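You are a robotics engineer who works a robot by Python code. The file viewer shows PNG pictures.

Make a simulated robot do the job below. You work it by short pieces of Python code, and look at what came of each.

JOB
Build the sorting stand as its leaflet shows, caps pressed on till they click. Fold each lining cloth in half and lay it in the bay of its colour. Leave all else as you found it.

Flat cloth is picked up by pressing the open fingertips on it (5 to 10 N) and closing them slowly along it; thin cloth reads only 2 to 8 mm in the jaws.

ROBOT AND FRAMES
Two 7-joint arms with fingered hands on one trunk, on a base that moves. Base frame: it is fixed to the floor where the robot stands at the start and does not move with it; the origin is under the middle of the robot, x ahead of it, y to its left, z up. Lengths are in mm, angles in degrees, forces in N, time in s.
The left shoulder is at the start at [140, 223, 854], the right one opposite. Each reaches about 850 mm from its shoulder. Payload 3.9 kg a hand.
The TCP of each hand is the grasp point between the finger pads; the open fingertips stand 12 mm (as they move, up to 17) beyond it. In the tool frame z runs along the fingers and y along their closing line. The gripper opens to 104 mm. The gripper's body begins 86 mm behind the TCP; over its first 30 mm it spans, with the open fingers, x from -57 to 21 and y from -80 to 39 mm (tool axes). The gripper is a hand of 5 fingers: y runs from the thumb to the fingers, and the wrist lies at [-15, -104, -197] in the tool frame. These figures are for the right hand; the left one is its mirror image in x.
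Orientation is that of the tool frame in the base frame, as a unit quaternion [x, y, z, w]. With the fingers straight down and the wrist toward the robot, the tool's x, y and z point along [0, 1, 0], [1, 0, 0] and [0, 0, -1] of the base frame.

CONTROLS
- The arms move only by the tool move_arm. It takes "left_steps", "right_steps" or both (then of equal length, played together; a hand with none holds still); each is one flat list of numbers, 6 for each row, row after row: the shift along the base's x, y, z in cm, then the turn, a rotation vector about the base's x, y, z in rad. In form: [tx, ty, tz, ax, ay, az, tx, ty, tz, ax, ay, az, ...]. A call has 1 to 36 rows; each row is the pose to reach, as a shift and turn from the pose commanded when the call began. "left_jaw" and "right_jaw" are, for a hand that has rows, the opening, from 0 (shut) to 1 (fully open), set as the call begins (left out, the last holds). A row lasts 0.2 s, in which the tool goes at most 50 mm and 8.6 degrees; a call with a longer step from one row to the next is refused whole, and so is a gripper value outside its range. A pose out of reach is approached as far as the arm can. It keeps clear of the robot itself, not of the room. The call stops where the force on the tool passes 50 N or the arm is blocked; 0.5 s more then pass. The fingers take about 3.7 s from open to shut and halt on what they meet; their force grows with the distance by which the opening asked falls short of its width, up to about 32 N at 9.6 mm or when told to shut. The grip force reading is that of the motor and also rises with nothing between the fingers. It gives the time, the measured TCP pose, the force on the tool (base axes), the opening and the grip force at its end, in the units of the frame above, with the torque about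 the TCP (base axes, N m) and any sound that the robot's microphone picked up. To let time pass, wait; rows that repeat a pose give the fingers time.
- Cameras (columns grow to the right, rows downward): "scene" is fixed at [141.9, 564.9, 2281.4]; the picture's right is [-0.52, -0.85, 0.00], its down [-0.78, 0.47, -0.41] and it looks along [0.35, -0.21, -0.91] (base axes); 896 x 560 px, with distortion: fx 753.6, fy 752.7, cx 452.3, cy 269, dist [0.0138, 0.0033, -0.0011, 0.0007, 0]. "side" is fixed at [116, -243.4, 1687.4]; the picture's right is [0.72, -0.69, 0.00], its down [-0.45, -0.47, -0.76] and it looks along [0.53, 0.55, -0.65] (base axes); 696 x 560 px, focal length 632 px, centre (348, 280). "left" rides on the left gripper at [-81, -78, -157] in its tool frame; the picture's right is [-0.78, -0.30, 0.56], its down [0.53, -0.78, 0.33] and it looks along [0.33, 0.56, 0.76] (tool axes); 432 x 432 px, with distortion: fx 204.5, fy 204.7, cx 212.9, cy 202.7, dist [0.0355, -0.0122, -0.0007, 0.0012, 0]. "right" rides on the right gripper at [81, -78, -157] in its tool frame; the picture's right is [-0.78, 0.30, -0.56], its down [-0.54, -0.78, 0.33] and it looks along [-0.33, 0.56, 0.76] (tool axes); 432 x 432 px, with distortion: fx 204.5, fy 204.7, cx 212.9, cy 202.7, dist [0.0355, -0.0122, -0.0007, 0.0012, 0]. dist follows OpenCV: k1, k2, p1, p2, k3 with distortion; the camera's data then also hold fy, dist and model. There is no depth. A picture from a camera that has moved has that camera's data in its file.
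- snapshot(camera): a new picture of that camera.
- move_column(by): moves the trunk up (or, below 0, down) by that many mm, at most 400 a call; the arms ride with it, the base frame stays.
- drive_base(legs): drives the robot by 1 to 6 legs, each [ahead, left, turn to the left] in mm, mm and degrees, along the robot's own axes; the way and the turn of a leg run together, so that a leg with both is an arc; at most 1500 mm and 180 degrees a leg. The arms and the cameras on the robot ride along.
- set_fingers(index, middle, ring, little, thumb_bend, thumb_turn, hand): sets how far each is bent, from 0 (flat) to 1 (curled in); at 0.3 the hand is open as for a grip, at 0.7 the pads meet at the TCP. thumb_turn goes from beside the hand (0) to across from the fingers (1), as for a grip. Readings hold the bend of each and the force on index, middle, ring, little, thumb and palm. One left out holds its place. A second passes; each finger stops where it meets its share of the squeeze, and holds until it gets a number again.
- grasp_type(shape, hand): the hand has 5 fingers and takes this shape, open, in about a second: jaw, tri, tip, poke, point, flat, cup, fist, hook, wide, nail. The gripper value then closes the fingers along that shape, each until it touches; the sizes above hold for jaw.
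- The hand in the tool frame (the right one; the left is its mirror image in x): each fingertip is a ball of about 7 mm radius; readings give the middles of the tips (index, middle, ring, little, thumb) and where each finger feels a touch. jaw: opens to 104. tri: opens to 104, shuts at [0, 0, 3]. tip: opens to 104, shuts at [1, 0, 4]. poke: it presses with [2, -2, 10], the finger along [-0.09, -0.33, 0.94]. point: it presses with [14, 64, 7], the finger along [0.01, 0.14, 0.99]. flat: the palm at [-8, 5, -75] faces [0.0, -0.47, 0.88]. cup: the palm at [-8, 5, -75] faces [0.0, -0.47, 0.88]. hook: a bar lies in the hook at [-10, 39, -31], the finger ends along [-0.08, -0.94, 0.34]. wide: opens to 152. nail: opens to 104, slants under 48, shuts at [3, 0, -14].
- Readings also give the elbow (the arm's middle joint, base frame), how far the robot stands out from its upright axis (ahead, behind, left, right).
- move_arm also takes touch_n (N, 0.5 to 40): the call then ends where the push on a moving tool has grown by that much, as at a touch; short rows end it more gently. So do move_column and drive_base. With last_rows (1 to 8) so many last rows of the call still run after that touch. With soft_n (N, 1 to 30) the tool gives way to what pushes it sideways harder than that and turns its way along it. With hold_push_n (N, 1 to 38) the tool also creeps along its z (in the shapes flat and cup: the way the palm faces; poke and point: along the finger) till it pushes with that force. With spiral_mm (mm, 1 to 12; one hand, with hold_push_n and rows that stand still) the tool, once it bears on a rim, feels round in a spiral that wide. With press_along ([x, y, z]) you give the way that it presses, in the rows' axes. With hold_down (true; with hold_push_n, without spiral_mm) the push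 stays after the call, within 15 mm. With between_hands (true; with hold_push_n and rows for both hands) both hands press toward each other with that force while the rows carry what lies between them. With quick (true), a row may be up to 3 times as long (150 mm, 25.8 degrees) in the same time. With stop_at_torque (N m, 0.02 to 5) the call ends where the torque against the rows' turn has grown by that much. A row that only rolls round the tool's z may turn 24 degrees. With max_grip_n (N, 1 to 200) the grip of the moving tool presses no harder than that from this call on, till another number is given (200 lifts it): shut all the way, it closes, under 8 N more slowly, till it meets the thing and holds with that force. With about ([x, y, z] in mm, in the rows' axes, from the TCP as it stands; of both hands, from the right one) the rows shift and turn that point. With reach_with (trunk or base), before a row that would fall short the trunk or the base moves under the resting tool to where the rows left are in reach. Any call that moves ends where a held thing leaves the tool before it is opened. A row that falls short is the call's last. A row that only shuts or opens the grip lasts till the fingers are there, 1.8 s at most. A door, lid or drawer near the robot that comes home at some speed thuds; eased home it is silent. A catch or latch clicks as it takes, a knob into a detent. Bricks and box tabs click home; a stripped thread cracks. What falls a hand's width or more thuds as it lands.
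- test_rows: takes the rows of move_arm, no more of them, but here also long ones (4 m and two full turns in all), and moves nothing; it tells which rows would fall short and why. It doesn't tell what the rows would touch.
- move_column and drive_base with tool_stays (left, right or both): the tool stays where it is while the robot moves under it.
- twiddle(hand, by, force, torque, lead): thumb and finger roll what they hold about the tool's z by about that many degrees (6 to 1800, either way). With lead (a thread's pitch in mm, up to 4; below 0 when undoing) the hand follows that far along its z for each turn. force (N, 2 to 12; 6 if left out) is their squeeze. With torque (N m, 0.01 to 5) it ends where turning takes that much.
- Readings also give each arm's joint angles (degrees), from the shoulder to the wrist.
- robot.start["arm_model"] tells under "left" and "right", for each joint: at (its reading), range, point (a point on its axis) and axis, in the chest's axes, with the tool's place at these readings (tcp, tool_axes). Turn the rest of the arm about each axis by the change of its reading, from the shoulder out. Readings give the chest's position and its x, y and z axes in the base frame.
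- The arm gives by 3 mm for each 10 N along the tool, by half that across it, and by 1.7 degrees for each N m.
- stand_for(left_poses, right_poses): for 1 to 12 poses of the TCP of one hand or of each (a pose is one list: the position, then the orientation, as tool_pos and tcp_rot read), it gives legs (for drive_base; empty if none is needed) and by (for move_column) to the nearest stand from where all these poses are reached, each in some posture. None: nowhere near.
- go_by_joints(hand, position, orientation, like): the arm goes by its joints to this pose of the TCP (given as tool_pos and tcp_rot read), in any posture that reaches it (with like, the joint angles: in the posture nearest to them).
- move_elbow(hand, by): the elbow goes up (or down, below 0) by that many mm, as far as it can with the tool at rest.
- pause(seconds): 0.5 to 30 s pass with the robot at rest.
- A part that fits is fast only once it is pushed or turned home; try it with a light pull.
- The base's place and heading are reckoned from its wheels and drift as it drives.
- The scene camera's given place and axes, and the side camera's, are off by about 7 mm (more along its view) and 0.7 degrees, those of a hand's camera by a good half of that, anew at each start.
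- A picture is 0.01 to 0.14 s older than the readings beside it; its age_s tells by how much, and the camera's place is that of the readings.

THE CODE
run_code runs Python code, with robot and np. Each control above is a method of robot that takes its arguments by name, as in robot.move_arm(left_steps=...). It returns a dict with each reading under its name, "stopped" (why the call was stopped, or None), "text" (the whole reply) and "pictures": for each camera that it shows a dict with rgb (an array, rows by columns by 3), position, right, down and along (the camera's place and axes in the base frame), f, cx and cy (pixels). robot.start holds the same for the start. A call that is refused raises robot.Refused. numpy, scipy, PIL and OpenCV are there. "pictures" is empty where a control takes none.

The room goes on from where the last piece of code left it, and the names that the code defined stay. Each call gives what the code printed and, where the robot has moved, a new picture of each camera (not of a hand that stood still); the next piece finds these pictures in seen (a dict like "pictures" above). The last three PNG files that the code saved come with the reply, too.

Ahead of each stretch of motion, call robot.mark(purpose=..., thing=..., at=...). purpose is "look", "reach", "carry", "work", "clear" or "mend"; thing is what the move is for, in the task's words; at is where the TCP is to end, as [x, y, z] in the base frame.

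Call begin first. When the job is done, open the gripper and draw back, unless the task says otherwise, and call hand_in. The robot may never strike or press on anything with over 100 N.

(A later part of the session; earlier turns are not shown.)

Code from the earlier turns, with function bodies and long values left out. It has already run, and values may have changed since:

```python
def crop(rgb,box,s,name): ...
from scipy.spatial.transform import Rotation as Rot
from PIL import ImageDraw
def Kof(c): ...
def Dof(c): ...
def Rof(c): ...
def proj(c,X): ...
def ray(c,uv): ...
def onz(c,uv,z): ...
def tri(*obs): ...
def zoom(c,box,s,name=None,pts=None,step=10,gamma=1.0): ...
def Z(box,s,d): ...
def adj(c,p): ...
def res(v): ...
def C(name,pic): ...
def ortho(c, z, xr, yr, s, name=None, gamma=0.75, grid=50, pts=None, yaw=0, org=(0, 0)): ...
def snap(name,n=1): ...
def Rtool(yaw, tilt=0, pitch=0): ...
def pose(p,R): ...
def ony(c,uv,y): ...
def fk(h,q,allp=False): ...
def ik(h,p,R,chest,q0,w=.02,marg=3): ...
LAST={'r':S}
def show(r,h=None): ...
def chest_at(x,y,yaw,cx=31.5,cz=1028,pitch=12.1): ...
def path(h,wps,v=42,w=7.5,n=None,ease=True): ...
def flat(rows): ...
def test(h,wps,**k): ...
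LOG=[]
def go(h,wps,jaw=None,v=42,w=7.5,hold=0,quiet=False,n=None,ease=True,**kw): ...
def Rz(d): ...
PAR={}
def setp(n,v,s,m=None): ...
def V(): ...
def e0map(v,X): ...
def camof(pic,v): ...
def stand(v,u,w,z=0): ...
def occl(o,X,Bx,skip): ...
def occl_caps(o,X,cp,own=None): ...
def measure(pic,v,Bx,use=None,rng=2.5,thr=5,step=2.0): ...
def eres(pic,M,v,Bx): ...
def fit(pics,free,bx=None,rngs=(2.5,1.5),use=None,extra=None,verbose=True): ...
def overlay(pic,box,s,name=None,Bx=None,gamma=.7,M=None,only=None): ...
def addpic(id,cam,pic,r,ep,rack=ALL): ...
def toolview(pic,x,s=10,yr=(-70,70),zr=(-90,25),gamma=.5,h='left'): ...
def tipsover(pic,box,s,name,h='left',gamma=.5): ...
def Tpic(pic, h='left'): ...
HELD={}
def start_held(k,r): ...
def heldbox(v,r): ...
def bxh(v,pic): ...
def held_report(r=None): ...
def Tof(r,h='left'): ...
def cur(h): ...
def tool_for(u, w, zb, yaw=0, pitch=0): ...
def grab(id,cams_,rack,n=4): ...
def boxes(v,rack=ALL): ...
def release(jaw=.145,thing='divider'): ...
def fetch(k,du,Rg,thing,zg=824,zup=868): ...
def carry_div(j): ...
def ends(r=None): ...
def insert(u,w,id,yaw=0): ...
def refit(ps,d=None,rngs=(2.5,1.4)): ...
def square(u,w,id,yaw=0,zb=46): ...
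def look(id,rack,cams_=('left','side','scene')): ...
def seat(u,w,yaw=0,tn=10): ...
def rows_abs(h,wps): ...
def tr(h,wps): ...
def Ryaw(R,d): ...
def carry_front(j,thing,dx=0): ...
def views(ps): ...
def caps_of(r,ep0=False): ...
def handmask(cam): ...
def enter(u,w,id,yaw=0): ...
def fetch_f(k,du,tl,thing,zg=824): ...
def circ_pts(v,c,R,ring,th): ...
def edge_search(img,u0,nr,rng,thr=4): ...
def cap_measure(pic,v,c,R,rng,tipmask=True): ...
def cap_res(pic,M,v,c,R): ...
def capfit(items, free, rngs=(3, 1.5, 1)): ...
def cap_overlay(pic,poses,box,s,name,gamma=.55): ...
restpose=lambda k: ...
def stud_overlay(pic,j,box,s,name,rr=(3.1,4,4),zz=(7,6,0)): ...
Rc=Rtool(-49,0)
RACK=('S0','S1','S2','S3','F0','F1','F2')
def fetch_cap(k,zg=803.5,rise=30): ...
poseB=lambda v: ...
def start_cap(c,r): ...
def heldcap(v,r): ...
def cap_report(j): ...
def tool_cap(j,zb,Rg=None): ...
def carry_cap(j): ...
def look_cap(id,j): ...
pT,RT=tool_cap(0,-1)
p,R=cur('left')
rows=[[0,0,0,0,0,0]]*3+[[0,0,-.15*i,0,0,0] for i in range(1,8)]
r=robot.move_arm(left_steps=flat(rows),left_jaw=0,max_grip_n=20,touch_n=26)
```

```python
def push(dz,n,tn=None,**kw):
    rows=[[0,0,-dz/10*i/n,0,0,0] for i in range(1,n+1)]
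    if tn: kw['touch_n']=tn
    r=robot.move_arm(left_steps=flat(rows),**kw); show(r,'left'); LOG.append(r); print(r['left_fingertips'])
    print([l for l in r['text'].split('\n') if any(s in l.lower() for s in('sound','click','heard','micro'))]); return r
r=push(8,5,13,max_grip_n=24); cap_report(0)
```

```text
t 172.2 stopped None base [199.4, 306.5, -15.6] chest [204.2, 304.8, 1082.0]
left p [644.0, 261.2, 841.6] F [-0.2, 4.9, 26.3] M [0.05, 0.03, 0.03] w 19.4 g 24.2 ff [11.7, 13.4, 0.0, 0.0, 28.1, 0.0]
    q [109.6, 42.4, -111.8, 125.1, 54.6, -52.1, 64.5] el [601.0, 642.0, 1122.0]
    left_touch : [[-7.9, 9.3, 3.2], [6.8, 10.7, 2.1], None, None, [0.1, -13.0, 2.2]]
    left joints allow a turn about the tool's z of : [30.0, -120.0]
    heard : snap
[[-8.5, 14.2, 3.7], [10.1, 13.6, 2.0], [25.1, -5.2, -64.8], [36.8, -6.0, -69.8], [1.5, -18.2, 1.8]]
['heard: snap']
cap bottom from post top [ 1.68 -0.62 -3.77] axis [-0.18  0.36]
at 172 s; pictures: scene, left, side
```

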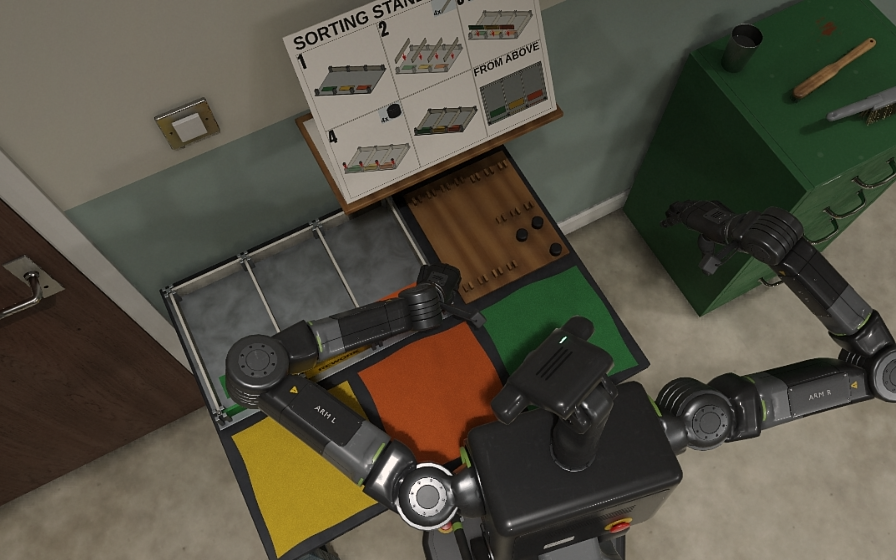

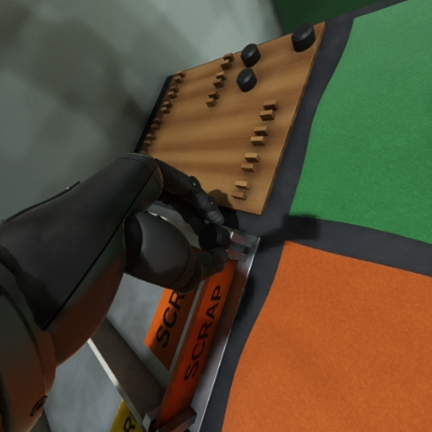

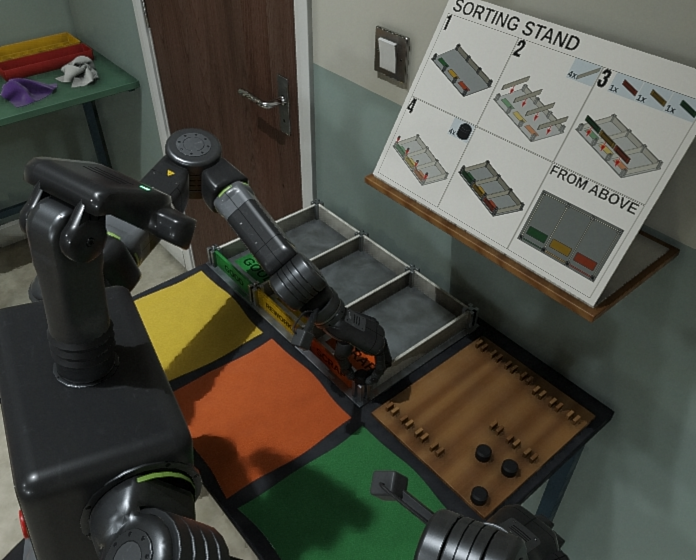

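```python
r=push(-17.5,4); cap_report(0)
```

```text
t 173.4 stopped None base [199.5, 306.5, -15.6] chest [207.3, 303.7, 1081.6]
left p [643.8, 261.6, 844.1] F [1.8, 0.8, -3.0] M [-0.04, -0.01, 0.0] w 17.8 g 23.5 ff [10.9, 11.5, 0.0, 0.0, 21.0, 0.0]
    q [110.2, 42.5, -111.4, 125.4, 56.4, -52.7, 63.8] el [601.0, 642.0, 1125.0]
    left_touch : [[-7.3, 10.8, 3.4], [6.9, 11.4, 2.4], None, None, [-0.4, -13.5, 3.0]]
    left joints allow a turn about the tool's z of : [210.0, -120.0]
[[-8.5, 14.2, 3.7], [9.6, 15.4, 2.5], [25.1, -5.2, -64.8], [36.8, -6.0, -69.8], [0.6, -17.0, 1.8]]
[]
cap bottom from post top [ 1.26 -0.15 -1.3 ] axis [ 0.62 -0.02]
at 173 s; pictures: scene, side
```

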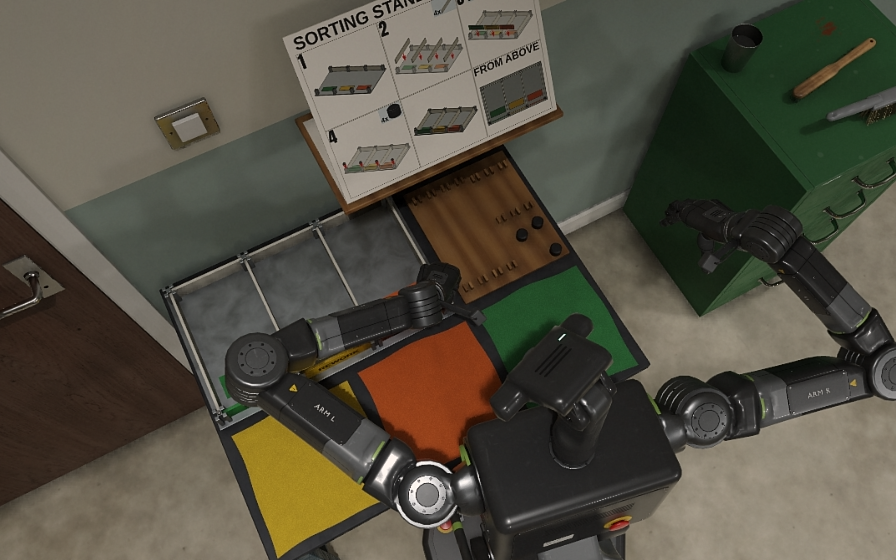

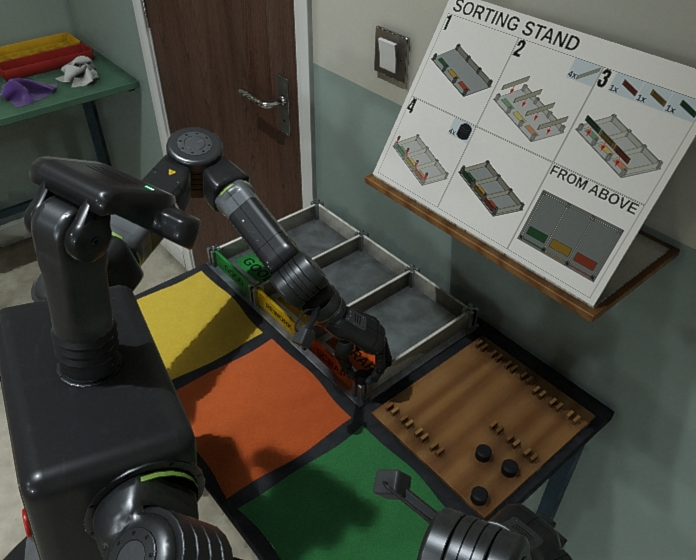

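```python
def fetch_cap(k,zg=804.2):
    v=V(); g=np.r_[v['c'+k],0]-Rc.apply([0,.7,0]); p,R=cur('left')
    robot.mark(purpose='reach',thing='cap',at=[float(g[0]),float(g[1]),zg])
    wp=[((p[0],p[1],p[2]+24),Rc),((p[0]-1,p[1]-25,877),Rc)]
    if p[1]>300: wp.append((((g[0]+650)/2,235,875),Rc))
    wp+=[((g[0]*.85+650*.15,g[1]+45,842),Rc),((g[0],g[1],zg+22),Rc)]
    r=go('left',wp,quiet=True); assert r['stopped'] is None,r['stopped']
    print(r['left_width'],r['left_tool_pos'],g); assert r['left_width']>35 and np.linalg.norm(np.array(r['left_tool_pos'][:2])-g[:2])<3.5
    r=go('left',[((g[0],g[1],zg+12),Rc),((g[0],g[1],zg),Rc)],v=8,touch_n=3,quiet=True); print(r['stopped'],r['left_tool_pos'],r['left_contact_force']); assert r['stopped'] is None
    r=go('left',[(cur('left')[0],None)],jaw=.15,hold=1,max_grip_n=7); print(r['left_fingertips'])
    assert min(r['left_finger forces'][:2])>1.5 and r['left_finger forces'][4]>3
    start_cap(np.r_[v['c'+k],v['zc']],r); return r
release(jaw=.385,thing='cap')
r=fetch_cap('D'); r=carry_cap(1); ps=look_cap('H',1)
```

```text
40.8 [631.9, -12.0, 826.0] [631.51 -11.64   0.  ]
None [631.7, -11.6, 803.7] [0.3, -0.2, 0.5]
t 180.5 stopped None base [199.4, 306.5, -15.6] chest [207.0, 301.9, 1081.1]
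left p [631.8, -11.4, 804.0] F [0.3, -0.4, 0.2] M [0.07, 0.04, 0.0] w 22.1 g 6.9 ff [3.0, 3.4, 0.1, 0.0, 6.0, 0.0]
    q [90.5, -4.3, -94.8, 79.0, 52.1, -62.5, 59.5] el [604.0, 380.0, 1034.0]
    left_mean force : [0.22, -0.35, 0.28]
    left_touch : [[-6.9, 13.1, 4.0], [6.1, 12.2, 3.5], None, None, [-0.9, -11.6, 2.4]]
    right_mean force : [-0.05, -0.17, -0.11]
    left joints allow a turn about the tool's z of : [90.0, -50.0]
[[-8.4, 16.9, 3.2], [8.3, 16.6, 2.6], [23.6, -7.5, -63.0], [36.3, -7.4, -68.0], [-0.3, -17.0, 1.9]]
t 184.9 stopped None base [199.4, 306.5, -15.6] chest [206.1, 304.7, 1082.7]
left p [654.9, 427.9, 857.0] F [0.4, -0.1, -0.1] M [0.02, 0.06, -0.01] w 21.0 g 7.1 ff [3.0, 2.4, 0.0, 0.0, 5.7, 0.0]
    q [92.4, 78.4, -89.5, 131.9, 70.9, -53.1, 26.0] el [471.0, 792.0, 1070.0]
    left_touch : [[-5.9, 13.0, 3.4], [6.2, 11.9, 4.2], None, None, [-1.4, -11.1, 2.5]]
    left joints allow a turn about the tool's z of : [200.0, -130.0]
held [ 0.06 -0.46 -0.22 -0.    0.02] +- [0.31 0.34 0.41 0.02 0.02]
n [ 0.4   0.13 -0.67]
cap bottom from post top [-0.48 -0.31 12.03] axis [1.54 0.28]
at 185 s; pictures: scene, left, side, a.png, b.png
```

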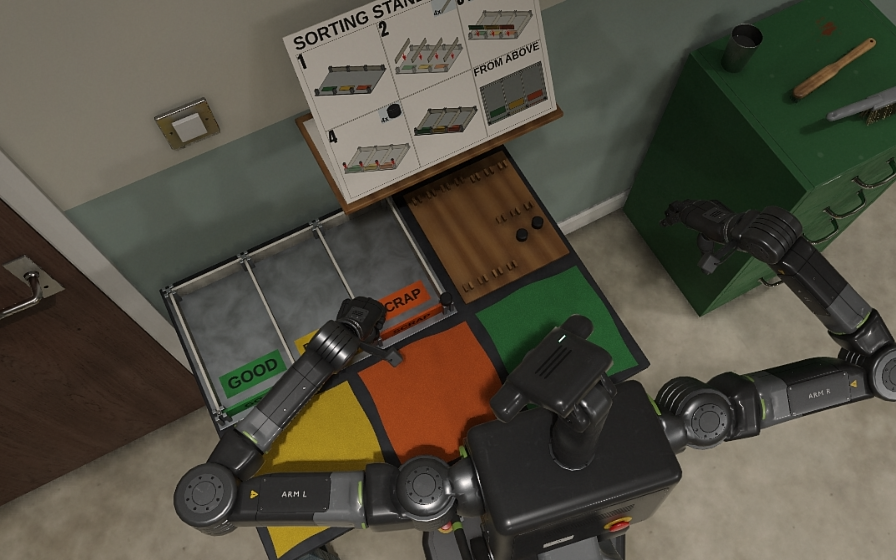

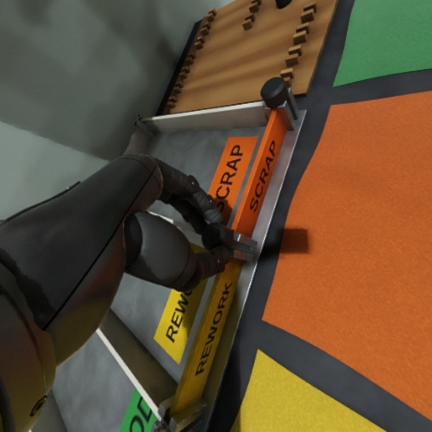

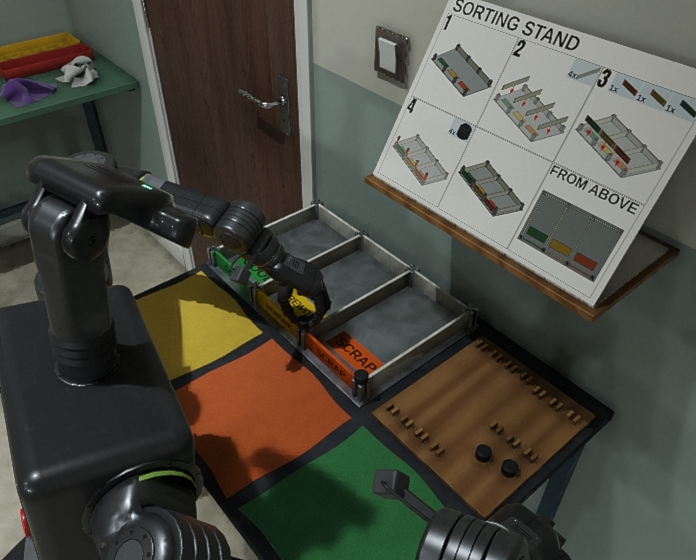

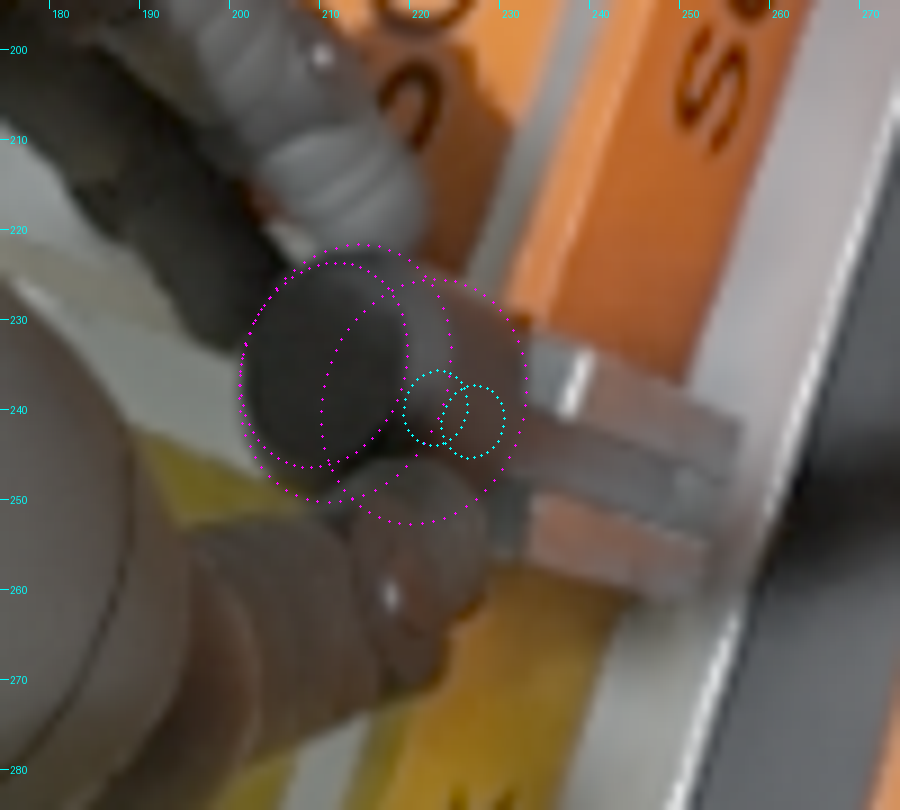

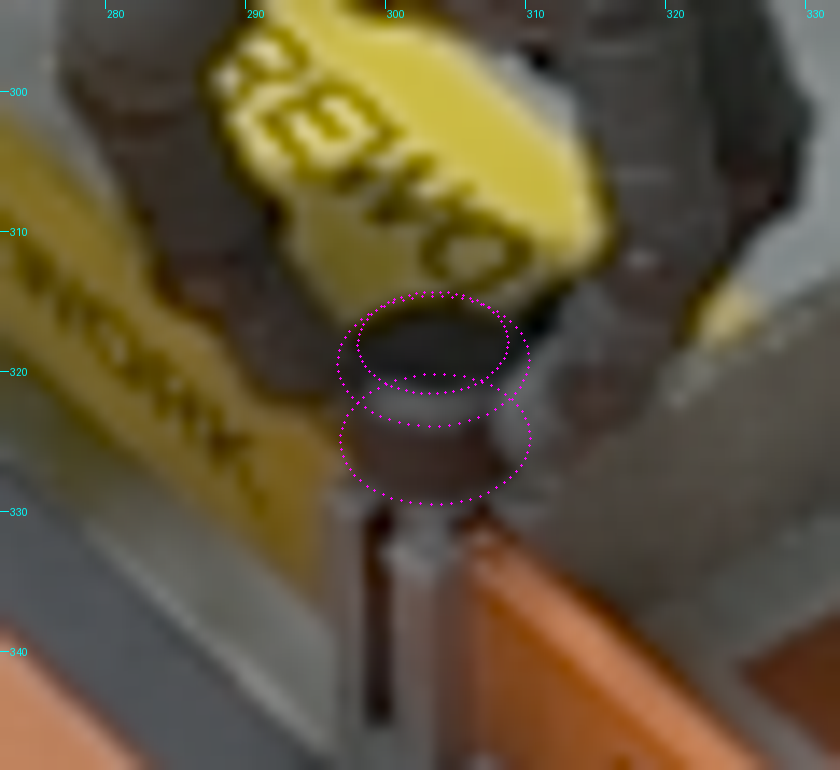

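```python
def set_cap(j):
    PAR['held'][0][3:]*=.5
    p1,RT=tool_cap(j,9.5); pT,RT=tool_cap(j,-1)
    r=go('left',[(p1,RT),(pT,RT)],v=2.2,ease=False,touch_n=4,quiet=True); print(r['stopped'],r['left_contact_force']); e=cap_report(j)
    if not(e[2]<3.5): return False
    p,R=cur('left'); robot.mark(purpose='work',thing='cap',at=[float(x) for x in p-[0,0,1.5]])
    rows=[[0,0,0,0,0,0]]*2+[[0,0,-.2*i,0,0,0] for i in range(1,10)]
    r=robot.move_arm(left_steps=flat(rows),left_jaw=0,max_grip_n=23,touch_n=32); show(r,'left'); LOG.append(r); cap_report(j)
    if 'snap' not in str(r.get('heard','')) and 'click' not in str(r.get('heard','')): return False
    if r['stopped']: return False
    r=push(-17.3,4); cap_report(j)
    return r['left_contact_force'][2]<-1.8
ok=set_cap(1); print(ok)
```

```text
stopped in row 6 (left hand): the force on the tool changed by as much as was asked; the commanded pose now lies on the row's line, as far along as the tool got [0.4, 0.2, 2.2]
cap bottom from post top [ 0.31 -0.75  1.93] axis [-0.23  0.09]
t 189.6 stopped None base [199.4, 306.5, -15.5] chest [202.5, 304.9, 1082.9]
left p [655.5, 427.1, 843.1] F [-3.0, 5.3, 30.8] M [0.17, 0.1, 0.04] w 19.0 g 22.7 ff [11.1, 12.8, 0.1, 0.1, 31.8, 0.0]
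    q [89.5, 78.3, -90.3, 131.8, 65.9, -50.0, 26.9] el [471.0, 792.0, 1066.0]
    left_touch : [[-6.8, 10.9, 3.4], [7.0, 10.1, 3.3], None, None, [0.6, -12.9, 3.0]]
    left joints allow a turn about the tool's z of : [200.0, -130.0]
    heard : snap
cap bottom from post top [ 0.71 -1.1  -1.85] axis [-0.99  0.38]
t 190.7 stopped None base [199.5, 306.4, -15.6] chest [206.4, 304.8, 1082.4]
left p [655.4, 427.6, 845.4] F [0.7, 0.3, 0.2] M [0.05, 0.03, -0.01] w 17.9 g 22.8 ff [10.7, 11.1, 0.0, 0.1, 21.0, 0.0]
    q [90.0, 78.5, -89.6, 132.2, 67.4, -51.3, 26.5] el [471.0, 792.0, 1067.0]
    left_touch : [[-7.5, 10.7, 3.0], [7.0, 11.1, 3.9], None, None, [1.5, -12.3, 1.4]]
    left joints allow a turn about the tool's z of : [200.0, -130.0]
[[-9.1, 16.0, 2.3], [8.8, 15.3, 4.2], [25.6, -4.2, -64.8], [36.7, -6.0, -71.1], [1.3, -17.0, 1.5]]
[]
cap bottom from post top [ 0.39 -0.54  0.43] axis [-0.23  0.09]
False
at 191 s; pictures: scene, left, side
```

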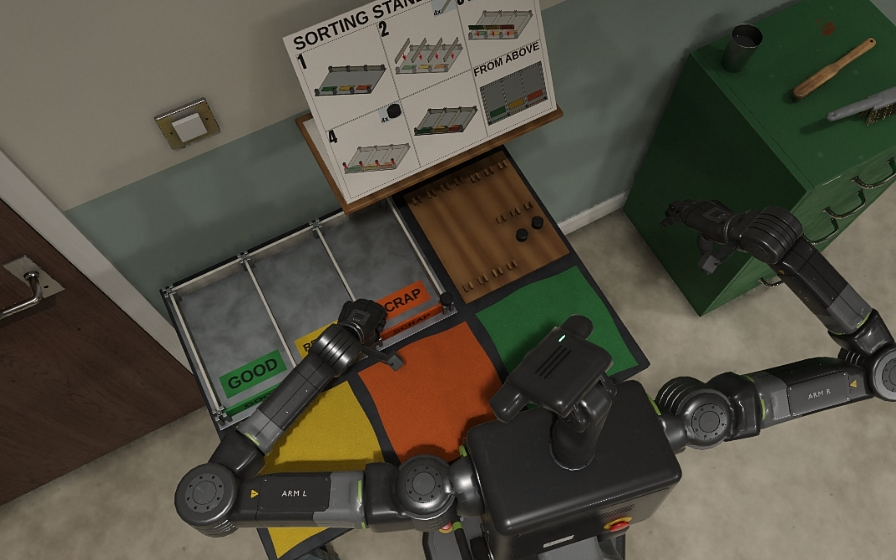

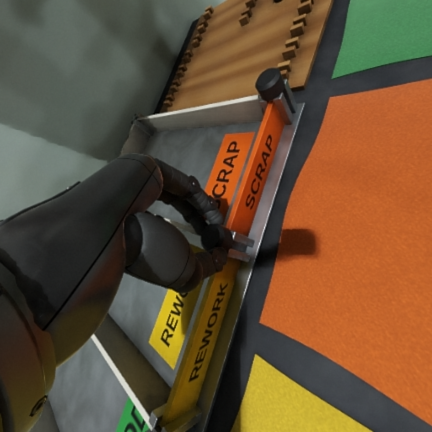

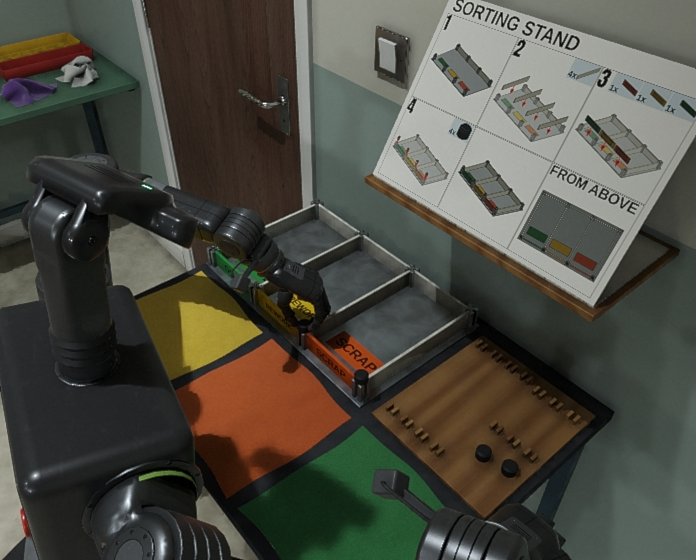

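```python
r=push(-1.9,1); cap_report(1)
assert r['left_contact_force'][2]<-1.8
release(jaw=.385,thing='cap')
r=fetch_cap('C'); r=carry_cap(2); ps=look_cap('I',2)
```

```text
t 191.1 stopped None base [199.5, 306.5, -15.6] chest [206.4, 304.8, 1082.6]
left p [655.3, 427.8, 845.8] F [1.1, -0.3, -3.3] M [0.05, 0.02, -0.01] w 17.4 g 22.8 ff [10.6, 10.9, 0.1, 0.0, 20.3, 0.0]
    q [90.0, 78.5, -89.6, 132.2, 67.5, -51.3, 26.5] el [470.0, 792.0, 1067.0]
    left_touch : [[-6.5, 11.5, 3.4], [7.3, 10.6, 3.7], None, None, [0.8, -12.2, 1.5]]
    left joints allow a turn about the tool's z of : [200.0, -130.0]
[[-9.1, 16.0, 2.3], [8.8, 15.3, 4.2], [25.6, -4.2, -64.8], [36.7, -6.0, -71.1], [1.3, -17.0, 1.5]]
[]
cap bottom from post top [ 0.28 -0.35  0.83] axis [-0.23  0.09]
39.8 [707.9, -15.7, 826.4] [707.17 -15.76   0.  ]
None [706.9, -16.3, 803.6] [0.4, -0.1, 0.0]
t 200.1 stopped None base [199.4, 306.5, -15.6] chest [206.9, 302.0, 1082.1]
left p [707.1, -16.2, 803.8] F [0.5, -0.1, 0.3] M [0.03, 0.06, -0.03] w 19.4 g 6.9 ff [2.8, 2.9, 0.0, 0.0, 5.8, 0.1]
    q [88.7, -5.5, -90.9, 62.5, 58.1, -56.4, 43.1] el [599.0, 374.0, 1027.0]
    left_mean force : [0.47, -0.08, 0.13]
    left_touch : [[-7.4, 12.7, 3.5], [6.0, 12.6, 4.1], None, None, [-0.8, -13.0, 3.3]]
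    right_mean force : [-0.09, -0.35, -0.18]
    left joints allow a turn about the tool's z of : [60.0, -50.0]
[[-8.7, 16.1, 4.1], [7.6, 16.0, 3.4], [24.8, -7.2, -61.3], [35.7, -7.1, -67.6], [-0.9, -18.0, 3.0]]
t 204.9 stopped None base [199.4, 306.5, -15.6] chest [206.1, 305.3, 1081.8]
left p [664.6, 594.8, 856.9] F [0.1, -0.4, -0.4] M [0.06, 0.01, 0.0] w 19.4 g 6.9 ff [2.8, 2.9, 0.0, 0.0, 5.5, 0.0]
    q [88.5, 101.9, -86.7, 120.1, 100.6, -48.5, -19.7] el [346.0, 835.0, 1086.0]
    left_touch : [[-6.6, 11.5, 3.6], [6.0, 11.8, 4.3], None, None, [-1.0, -12.9, 3.9]]
    left joints allow a turn about the tool's z of : [170.0, -160.0]
held [-0.31 -1.07  0.    0.01  0.01] +- [0.41 0.28 0.56 0.02 0.02]
n [ 0.07 -0.07 -0.63]
cap bottom from post top [-1.94  1.15 12.35] axis [-0.03 -0.65]
at 205 s; pictures: scene, left, side, a.png, b.png
```

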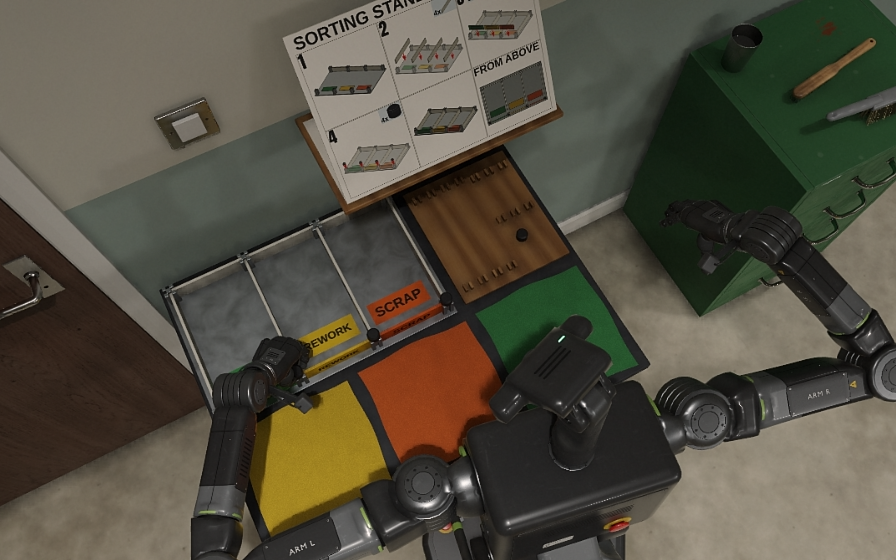

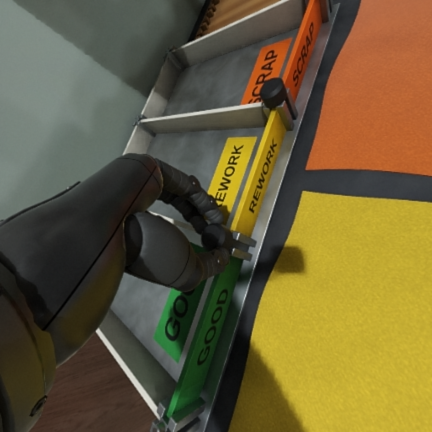

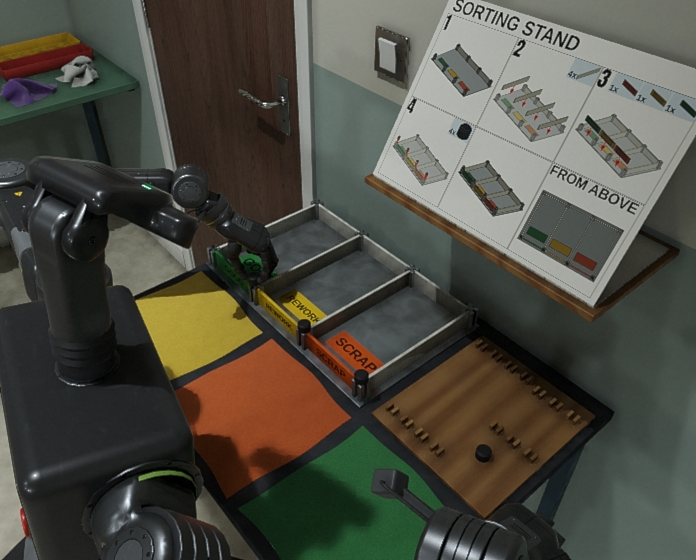

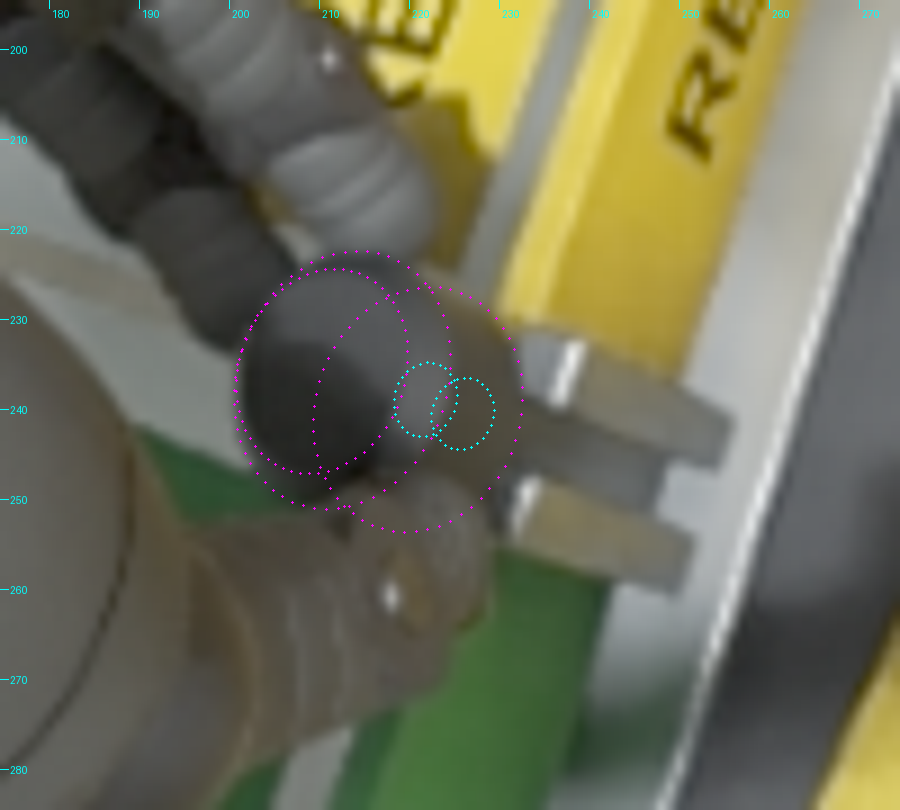

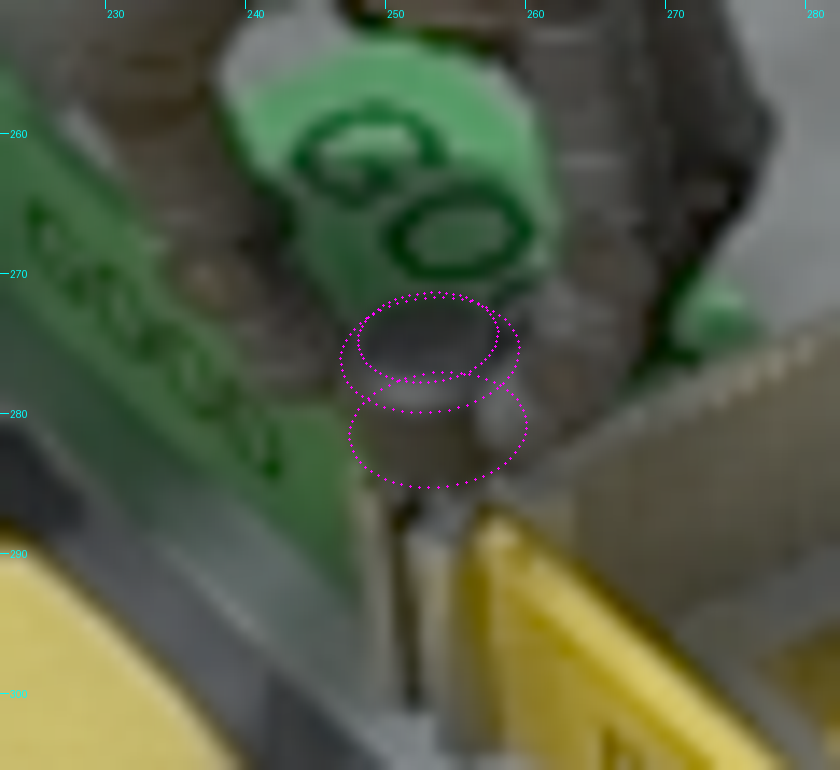

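```python
def set_cap(j):
    PAR['held'][0][3:]*=.5
    e=cap_report(j); off=Rz(V()['st'][2])@np.r_[e[:2]*.3,0]
    p1,RT=tool_cap(j,9.5); pT,RT=tool_cap(j,-1)
    r=go('left',[(p1+off,RT),(pT+off,RT)],v=2.2,ease=False,touch_n=4,quiet=True); print(r['stopped'],r['left_contact_force']); e=cap_report(j)
    if not(e[2]<3.5): return False
    p,R=cur('left'); robot.mark(purpose='work',thing='cap',at=[float(x) for x in p-[0,0,1.5]])
    rows=[[0,0,0,0,0,0]]*2+[[0,0,-.2*i,0,0,0] for i in range(1,10)]
    r=robot.move_arm(left_steps=flat(rows),left_jaw=0,max_grip_n=23,touch_n=34); show(r,'left'); LOG.append(r); cap_report(j)
    if 'snap' not in str(r.get('heard','')) or r['stopped']: return False
    r=push(-18.8,4); cap_report(j)
    return r['left_contact_force'][2]<-1.8
ok=set_cap(2); print(ok)
```

```text
cap bottom from post top [-1.91  1.1  12.35] axis [-0.22 -0.34]
stopped in row 7 (left hand): the force on the tool changed by as much as was asked; the commanded pose now lies on the row's line, as far along as the tool got [0.9, -0.3, 0.4]
cap bottom from post top [ 0.15 -0.18  1.96] axis [-0.14  0.16]
t 209.8 stopped None base [199.4, 306.5, -15.5] chest [202.8, 304.2, 1082.0]
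left p [667.3, 592.7, 842.6] F [-2.0, 3.8, 28.0] M [0.09, 0.12, 0.02] w 20.3 g 22.5 ff [12.2, 14.3, 0.1, 0.1, 30.2, 0.0]
    q [86.5, 100.9, -88.3, 118.9, 100.4, -44.7, -21.2] el [352.0, 834.0, 1086.1]
    left_touch : [[-7.6, 11.6, 2.8], [6.0, 11.4, 3.4], None, None, [-0.6, -12.6, 2.8]]
    left joints allow a turn about the tool's z of : [170.0, -160.0]
    heard : snap
cap bottom from post top [ 1.08 -0.93 -1.93] axis [-0.91  0.19]
t 210.9 stopped None base [199.5, 306.5, -15.6] chest [206.8, 305.3, 1081.5]
left p [667.2, 593.6, 845.1] F [0.9, -0.7, -3.8] M [0.04, 0.02, -0.02] w 19.0 g 23.2 ff [11.1, 12.1, 0.0, 0.0, 20.2, 0.0]
    q [86.6, 101.1, -87.3, 119.2, 101.0, -46.4, -21.1] el [351.0, 834.0, 1086.0]
    left_touch : [[-7.0, 11.8, 2.9], [5.9, 11.7, 3.1], None, None, [-0.8, -11.9, 2.6]]
    left joints allow a turn about the tool's z of : [170.0, -160.0]
[[-7.9, 16.2, 2.7], [8.5, 15.0, 2.7], [25.2, -5.0, -65.0], [36.2, -5.6, -70.6], [-1.0, -16.7, 2.1]]
[]
cap bottom from post top [ 0.71 -0.03  0.56] axis [0.01 0.1 ]
True
at 211 s; pictures: scene, left, side
```

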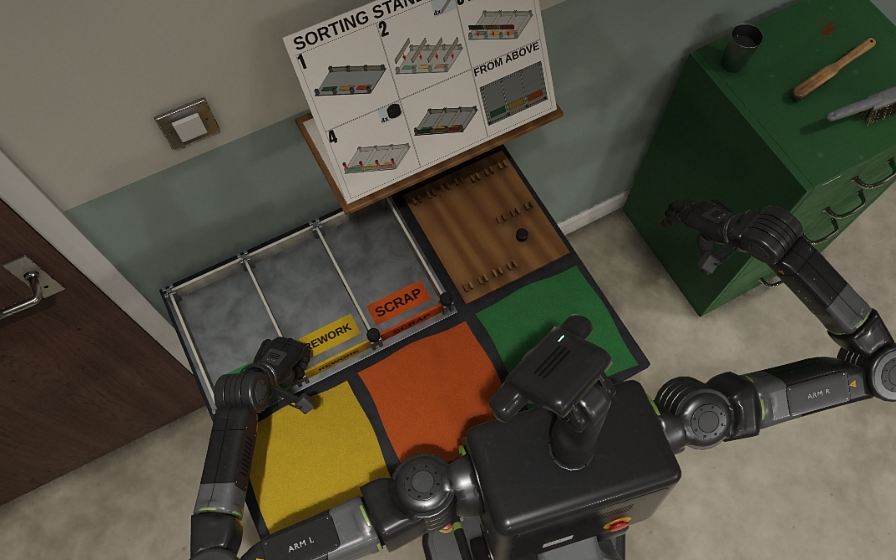

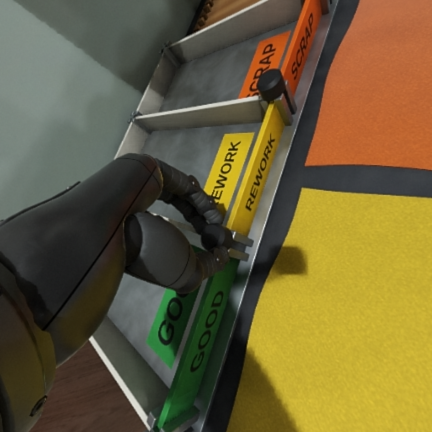

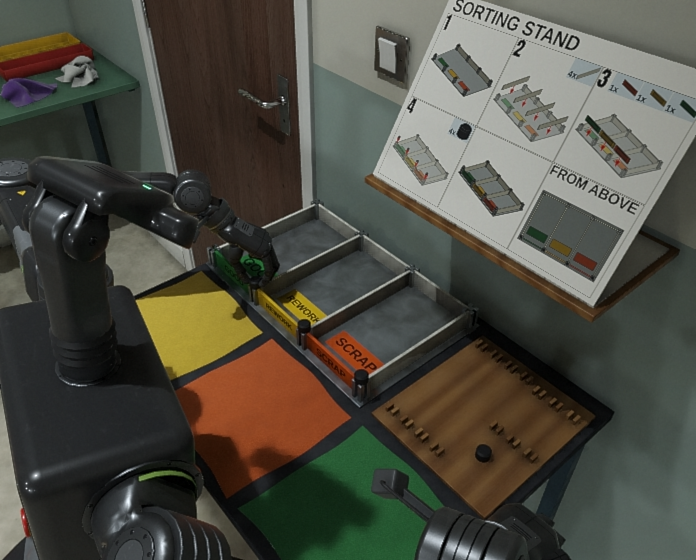

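```python
release(jaw=.385,thing='cap')
r=fetch_cap('A'); r=carry_cap(3); ps=look_cap('J',3)
```

```text
41.3 [700.2, 30.7, 825.4] [699.79  31.06   0.  ]
None [699.9, 31.5, 804.9] [0.3, -0.1, -0.3]
t 221.0 stopped None base [199.4, 306.5, -15.6] chest [207.0, 302.2, 1081.8]
left p [699.9, 31.5, 805.0] F [0.3, -0.2, -0.2] M [0.03, 0.02, -0.01] w 19.0 g 7.1 ff [3.1, 2.7, 0.0, 0.0, 5.7, 0.0]
    q [86.6, 3.6, -88.1, 76.6, 53.4, -61.1, 46.4] el [615.0, 423.0, 1015.0]
    left_mean force : [0.25, -0.26, -0.24]
    left_touch : [[-5.6, 10.8, 3.6], [7.5, 10.1, 3.4], None, None, [0.8, -14.3, 3.4]]
    right_mean force : [-0.14, -0.21, -0.22]
    left joints allow a turn about the tool's z of : [80.0, -80.0]
[[-7.7, 14.9, 4.2], [9.0, 14.2, 4.2], [24.6, -6.8, -63.1], [36.2, -7.9, -68.0], [-0.1, -19.0, 2.4]]
t 227.2 stopped None base [199.4, 306.5, -15.6] chest [206.1, 305.6, 1081.4]
left p [677.6, 758.9, 857.3] F [0.4, -0.2, -0.1] M [0.03, 0.07, -0.03] w 18.9 g 7.2 ff [3.5, 3.0, 0.1, 0.0, 6.1, 0.0]
    q [90.5, 106.5, -89.0, 92.9, 122.2, -60.7, -56.8] el [320.0, 837.0, 1086.0]
    left_touch : [[-4.6, 11.1, 4.0], [7.2, 10.6, 4.3], None, None, [0.1, -13.2, 3.3]]
    left joints allow a turn about the tool's z of : [130.0, -150.0]
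held [-1.08  1.23 -0.09 -0.   -0.01] +- [0.38 0.24 0.55 0.02 0.02]
n [ 0.69  0.   -0.69]
cap bottom from post top [-1.13  1.02 11.45] axis [-0.8   0.19]
at 227 s; pictures: scene, left, side, a.png, b.png
```

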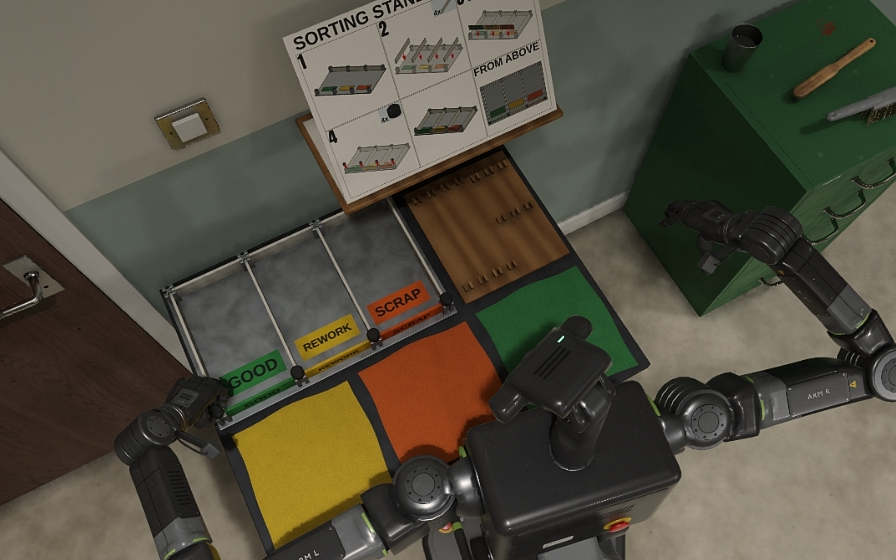

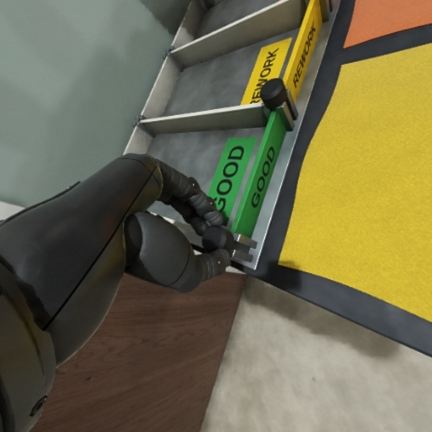

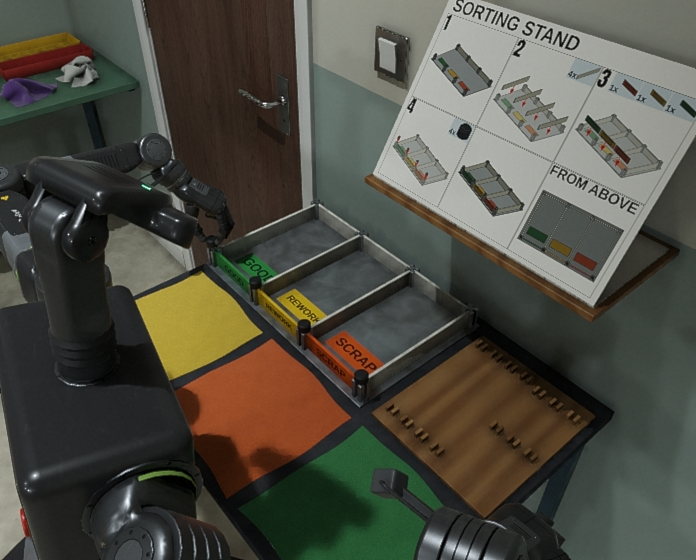

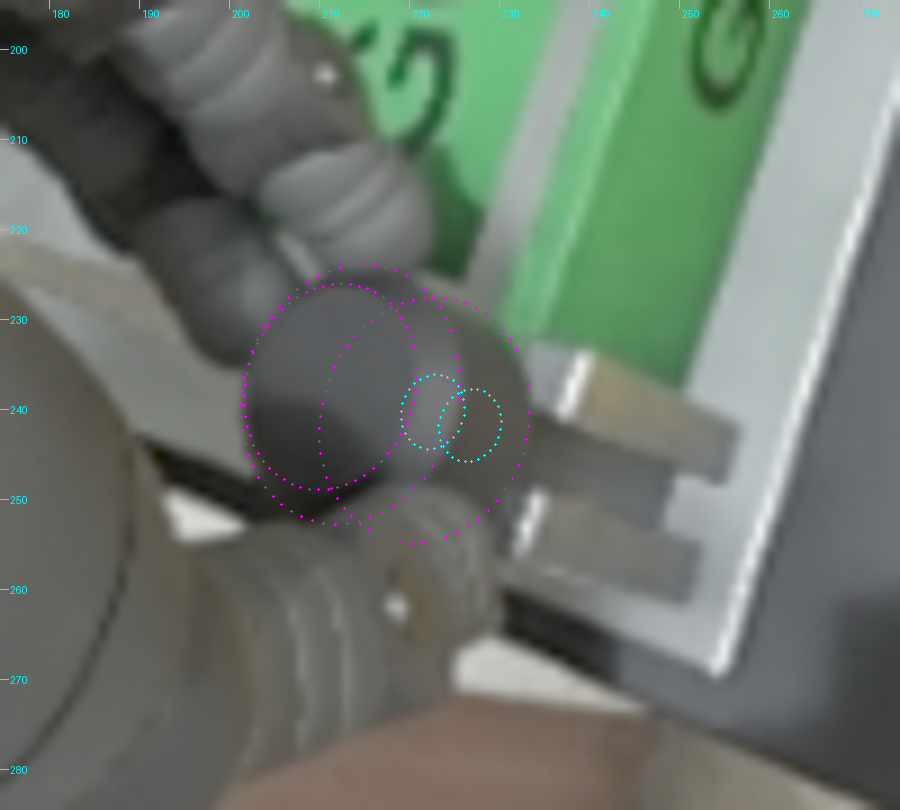

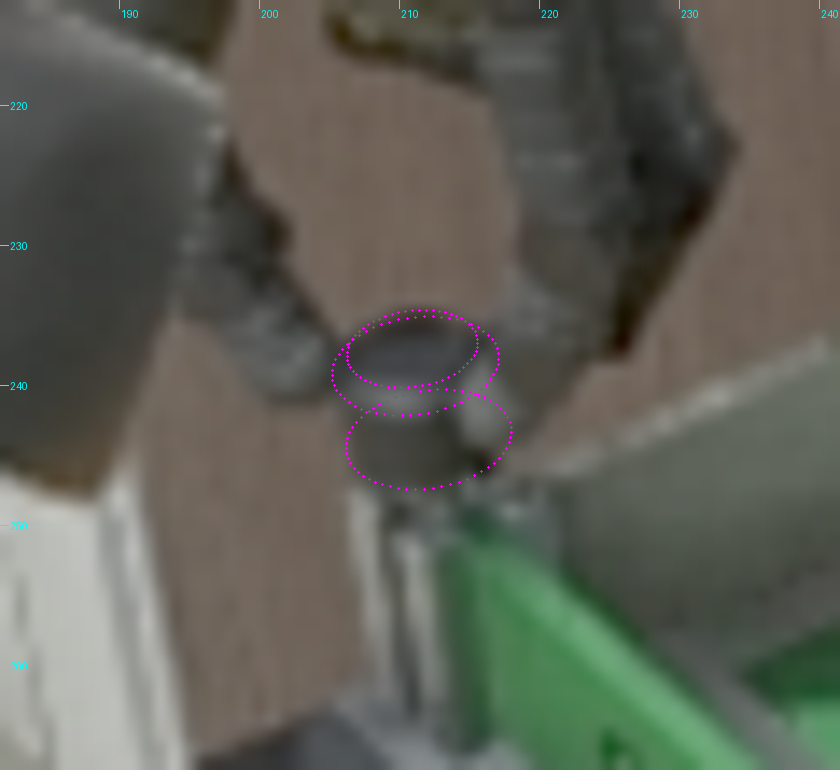

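```python
ok=set_cap(3); print(ok)
```

```text
cap bottom from post top [-1.18  1.01 11.45] axis [-0.49  0.2 ]
None [1.5, -1.4, 3.1]
cap bottom from post top [ 0.03 -0.06  1.06] axis [-0.2   0.03]
t 231.4 stopped None base [199.4, 306.5, -15.5] chest [202.4, 303.2, 1081.7]
left p [679.4, 756.9, 843.3] F [-2.5, 0.7, 30.6] M [0.16, 0.14, -0.01] w 19.0 g 23.1 ff [13.5, 14.5, 0.1, 0.1, 29.4, 0.0]
    q [89.5, 105.5, -91.2, 92.0, 123.1, -57.6, -58.4] el [326.0, 837.0, 1086.0]
    left_touch : [[-4.6, 9.9, 3.0], [6.8, 10.5, 1.5], None, None, [0.8, -15.2, 2.6]]
    left joints allow a turn about the tool's z of : [130.0, -200.0]
    heard : snap
cap bottom from post top [ 0.84 -0.81 -2.55] axis [-0.82  0.  ]
t 232.7 stopped None base [199.5, 306.5, -15.6] chest [206.4, 305.5, 1081.3]
left p [679.0, 757.5, 845.7] F [1.6, -1.4, -0.5] M [0.02, 0.02, -0.01] w 17.8 g 22.7 ff [11.8, 13.8, 0.0, 0.1, 20.6, 0.0]
    q [89.3, 105.9, -90.1, 92.6, 122.7, -59.0, -57.4] el [324.0, 837.0, 1087.0]
    left_touch : [[-6.1, 11.3, 2.9], [4.8, 9.5, 3.1], None, None, [1.2, -13.9, 2.4]]
    left joints allow a turn about the tool's z of : [130.0, -200.0]
[[-7.9, 14.4, 2.6], [8.0, 13.8, 2.9], [25.6, -3.5, -64.8], [36.8, -6.1, -70.9], [1.3, -19.1, 2.1]]
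[]
cap bottom from post top [ 0.21 -0.3  -0.14] axis [-0.04  0.23]
False
at 233 s; pictures: scene, left, side
```

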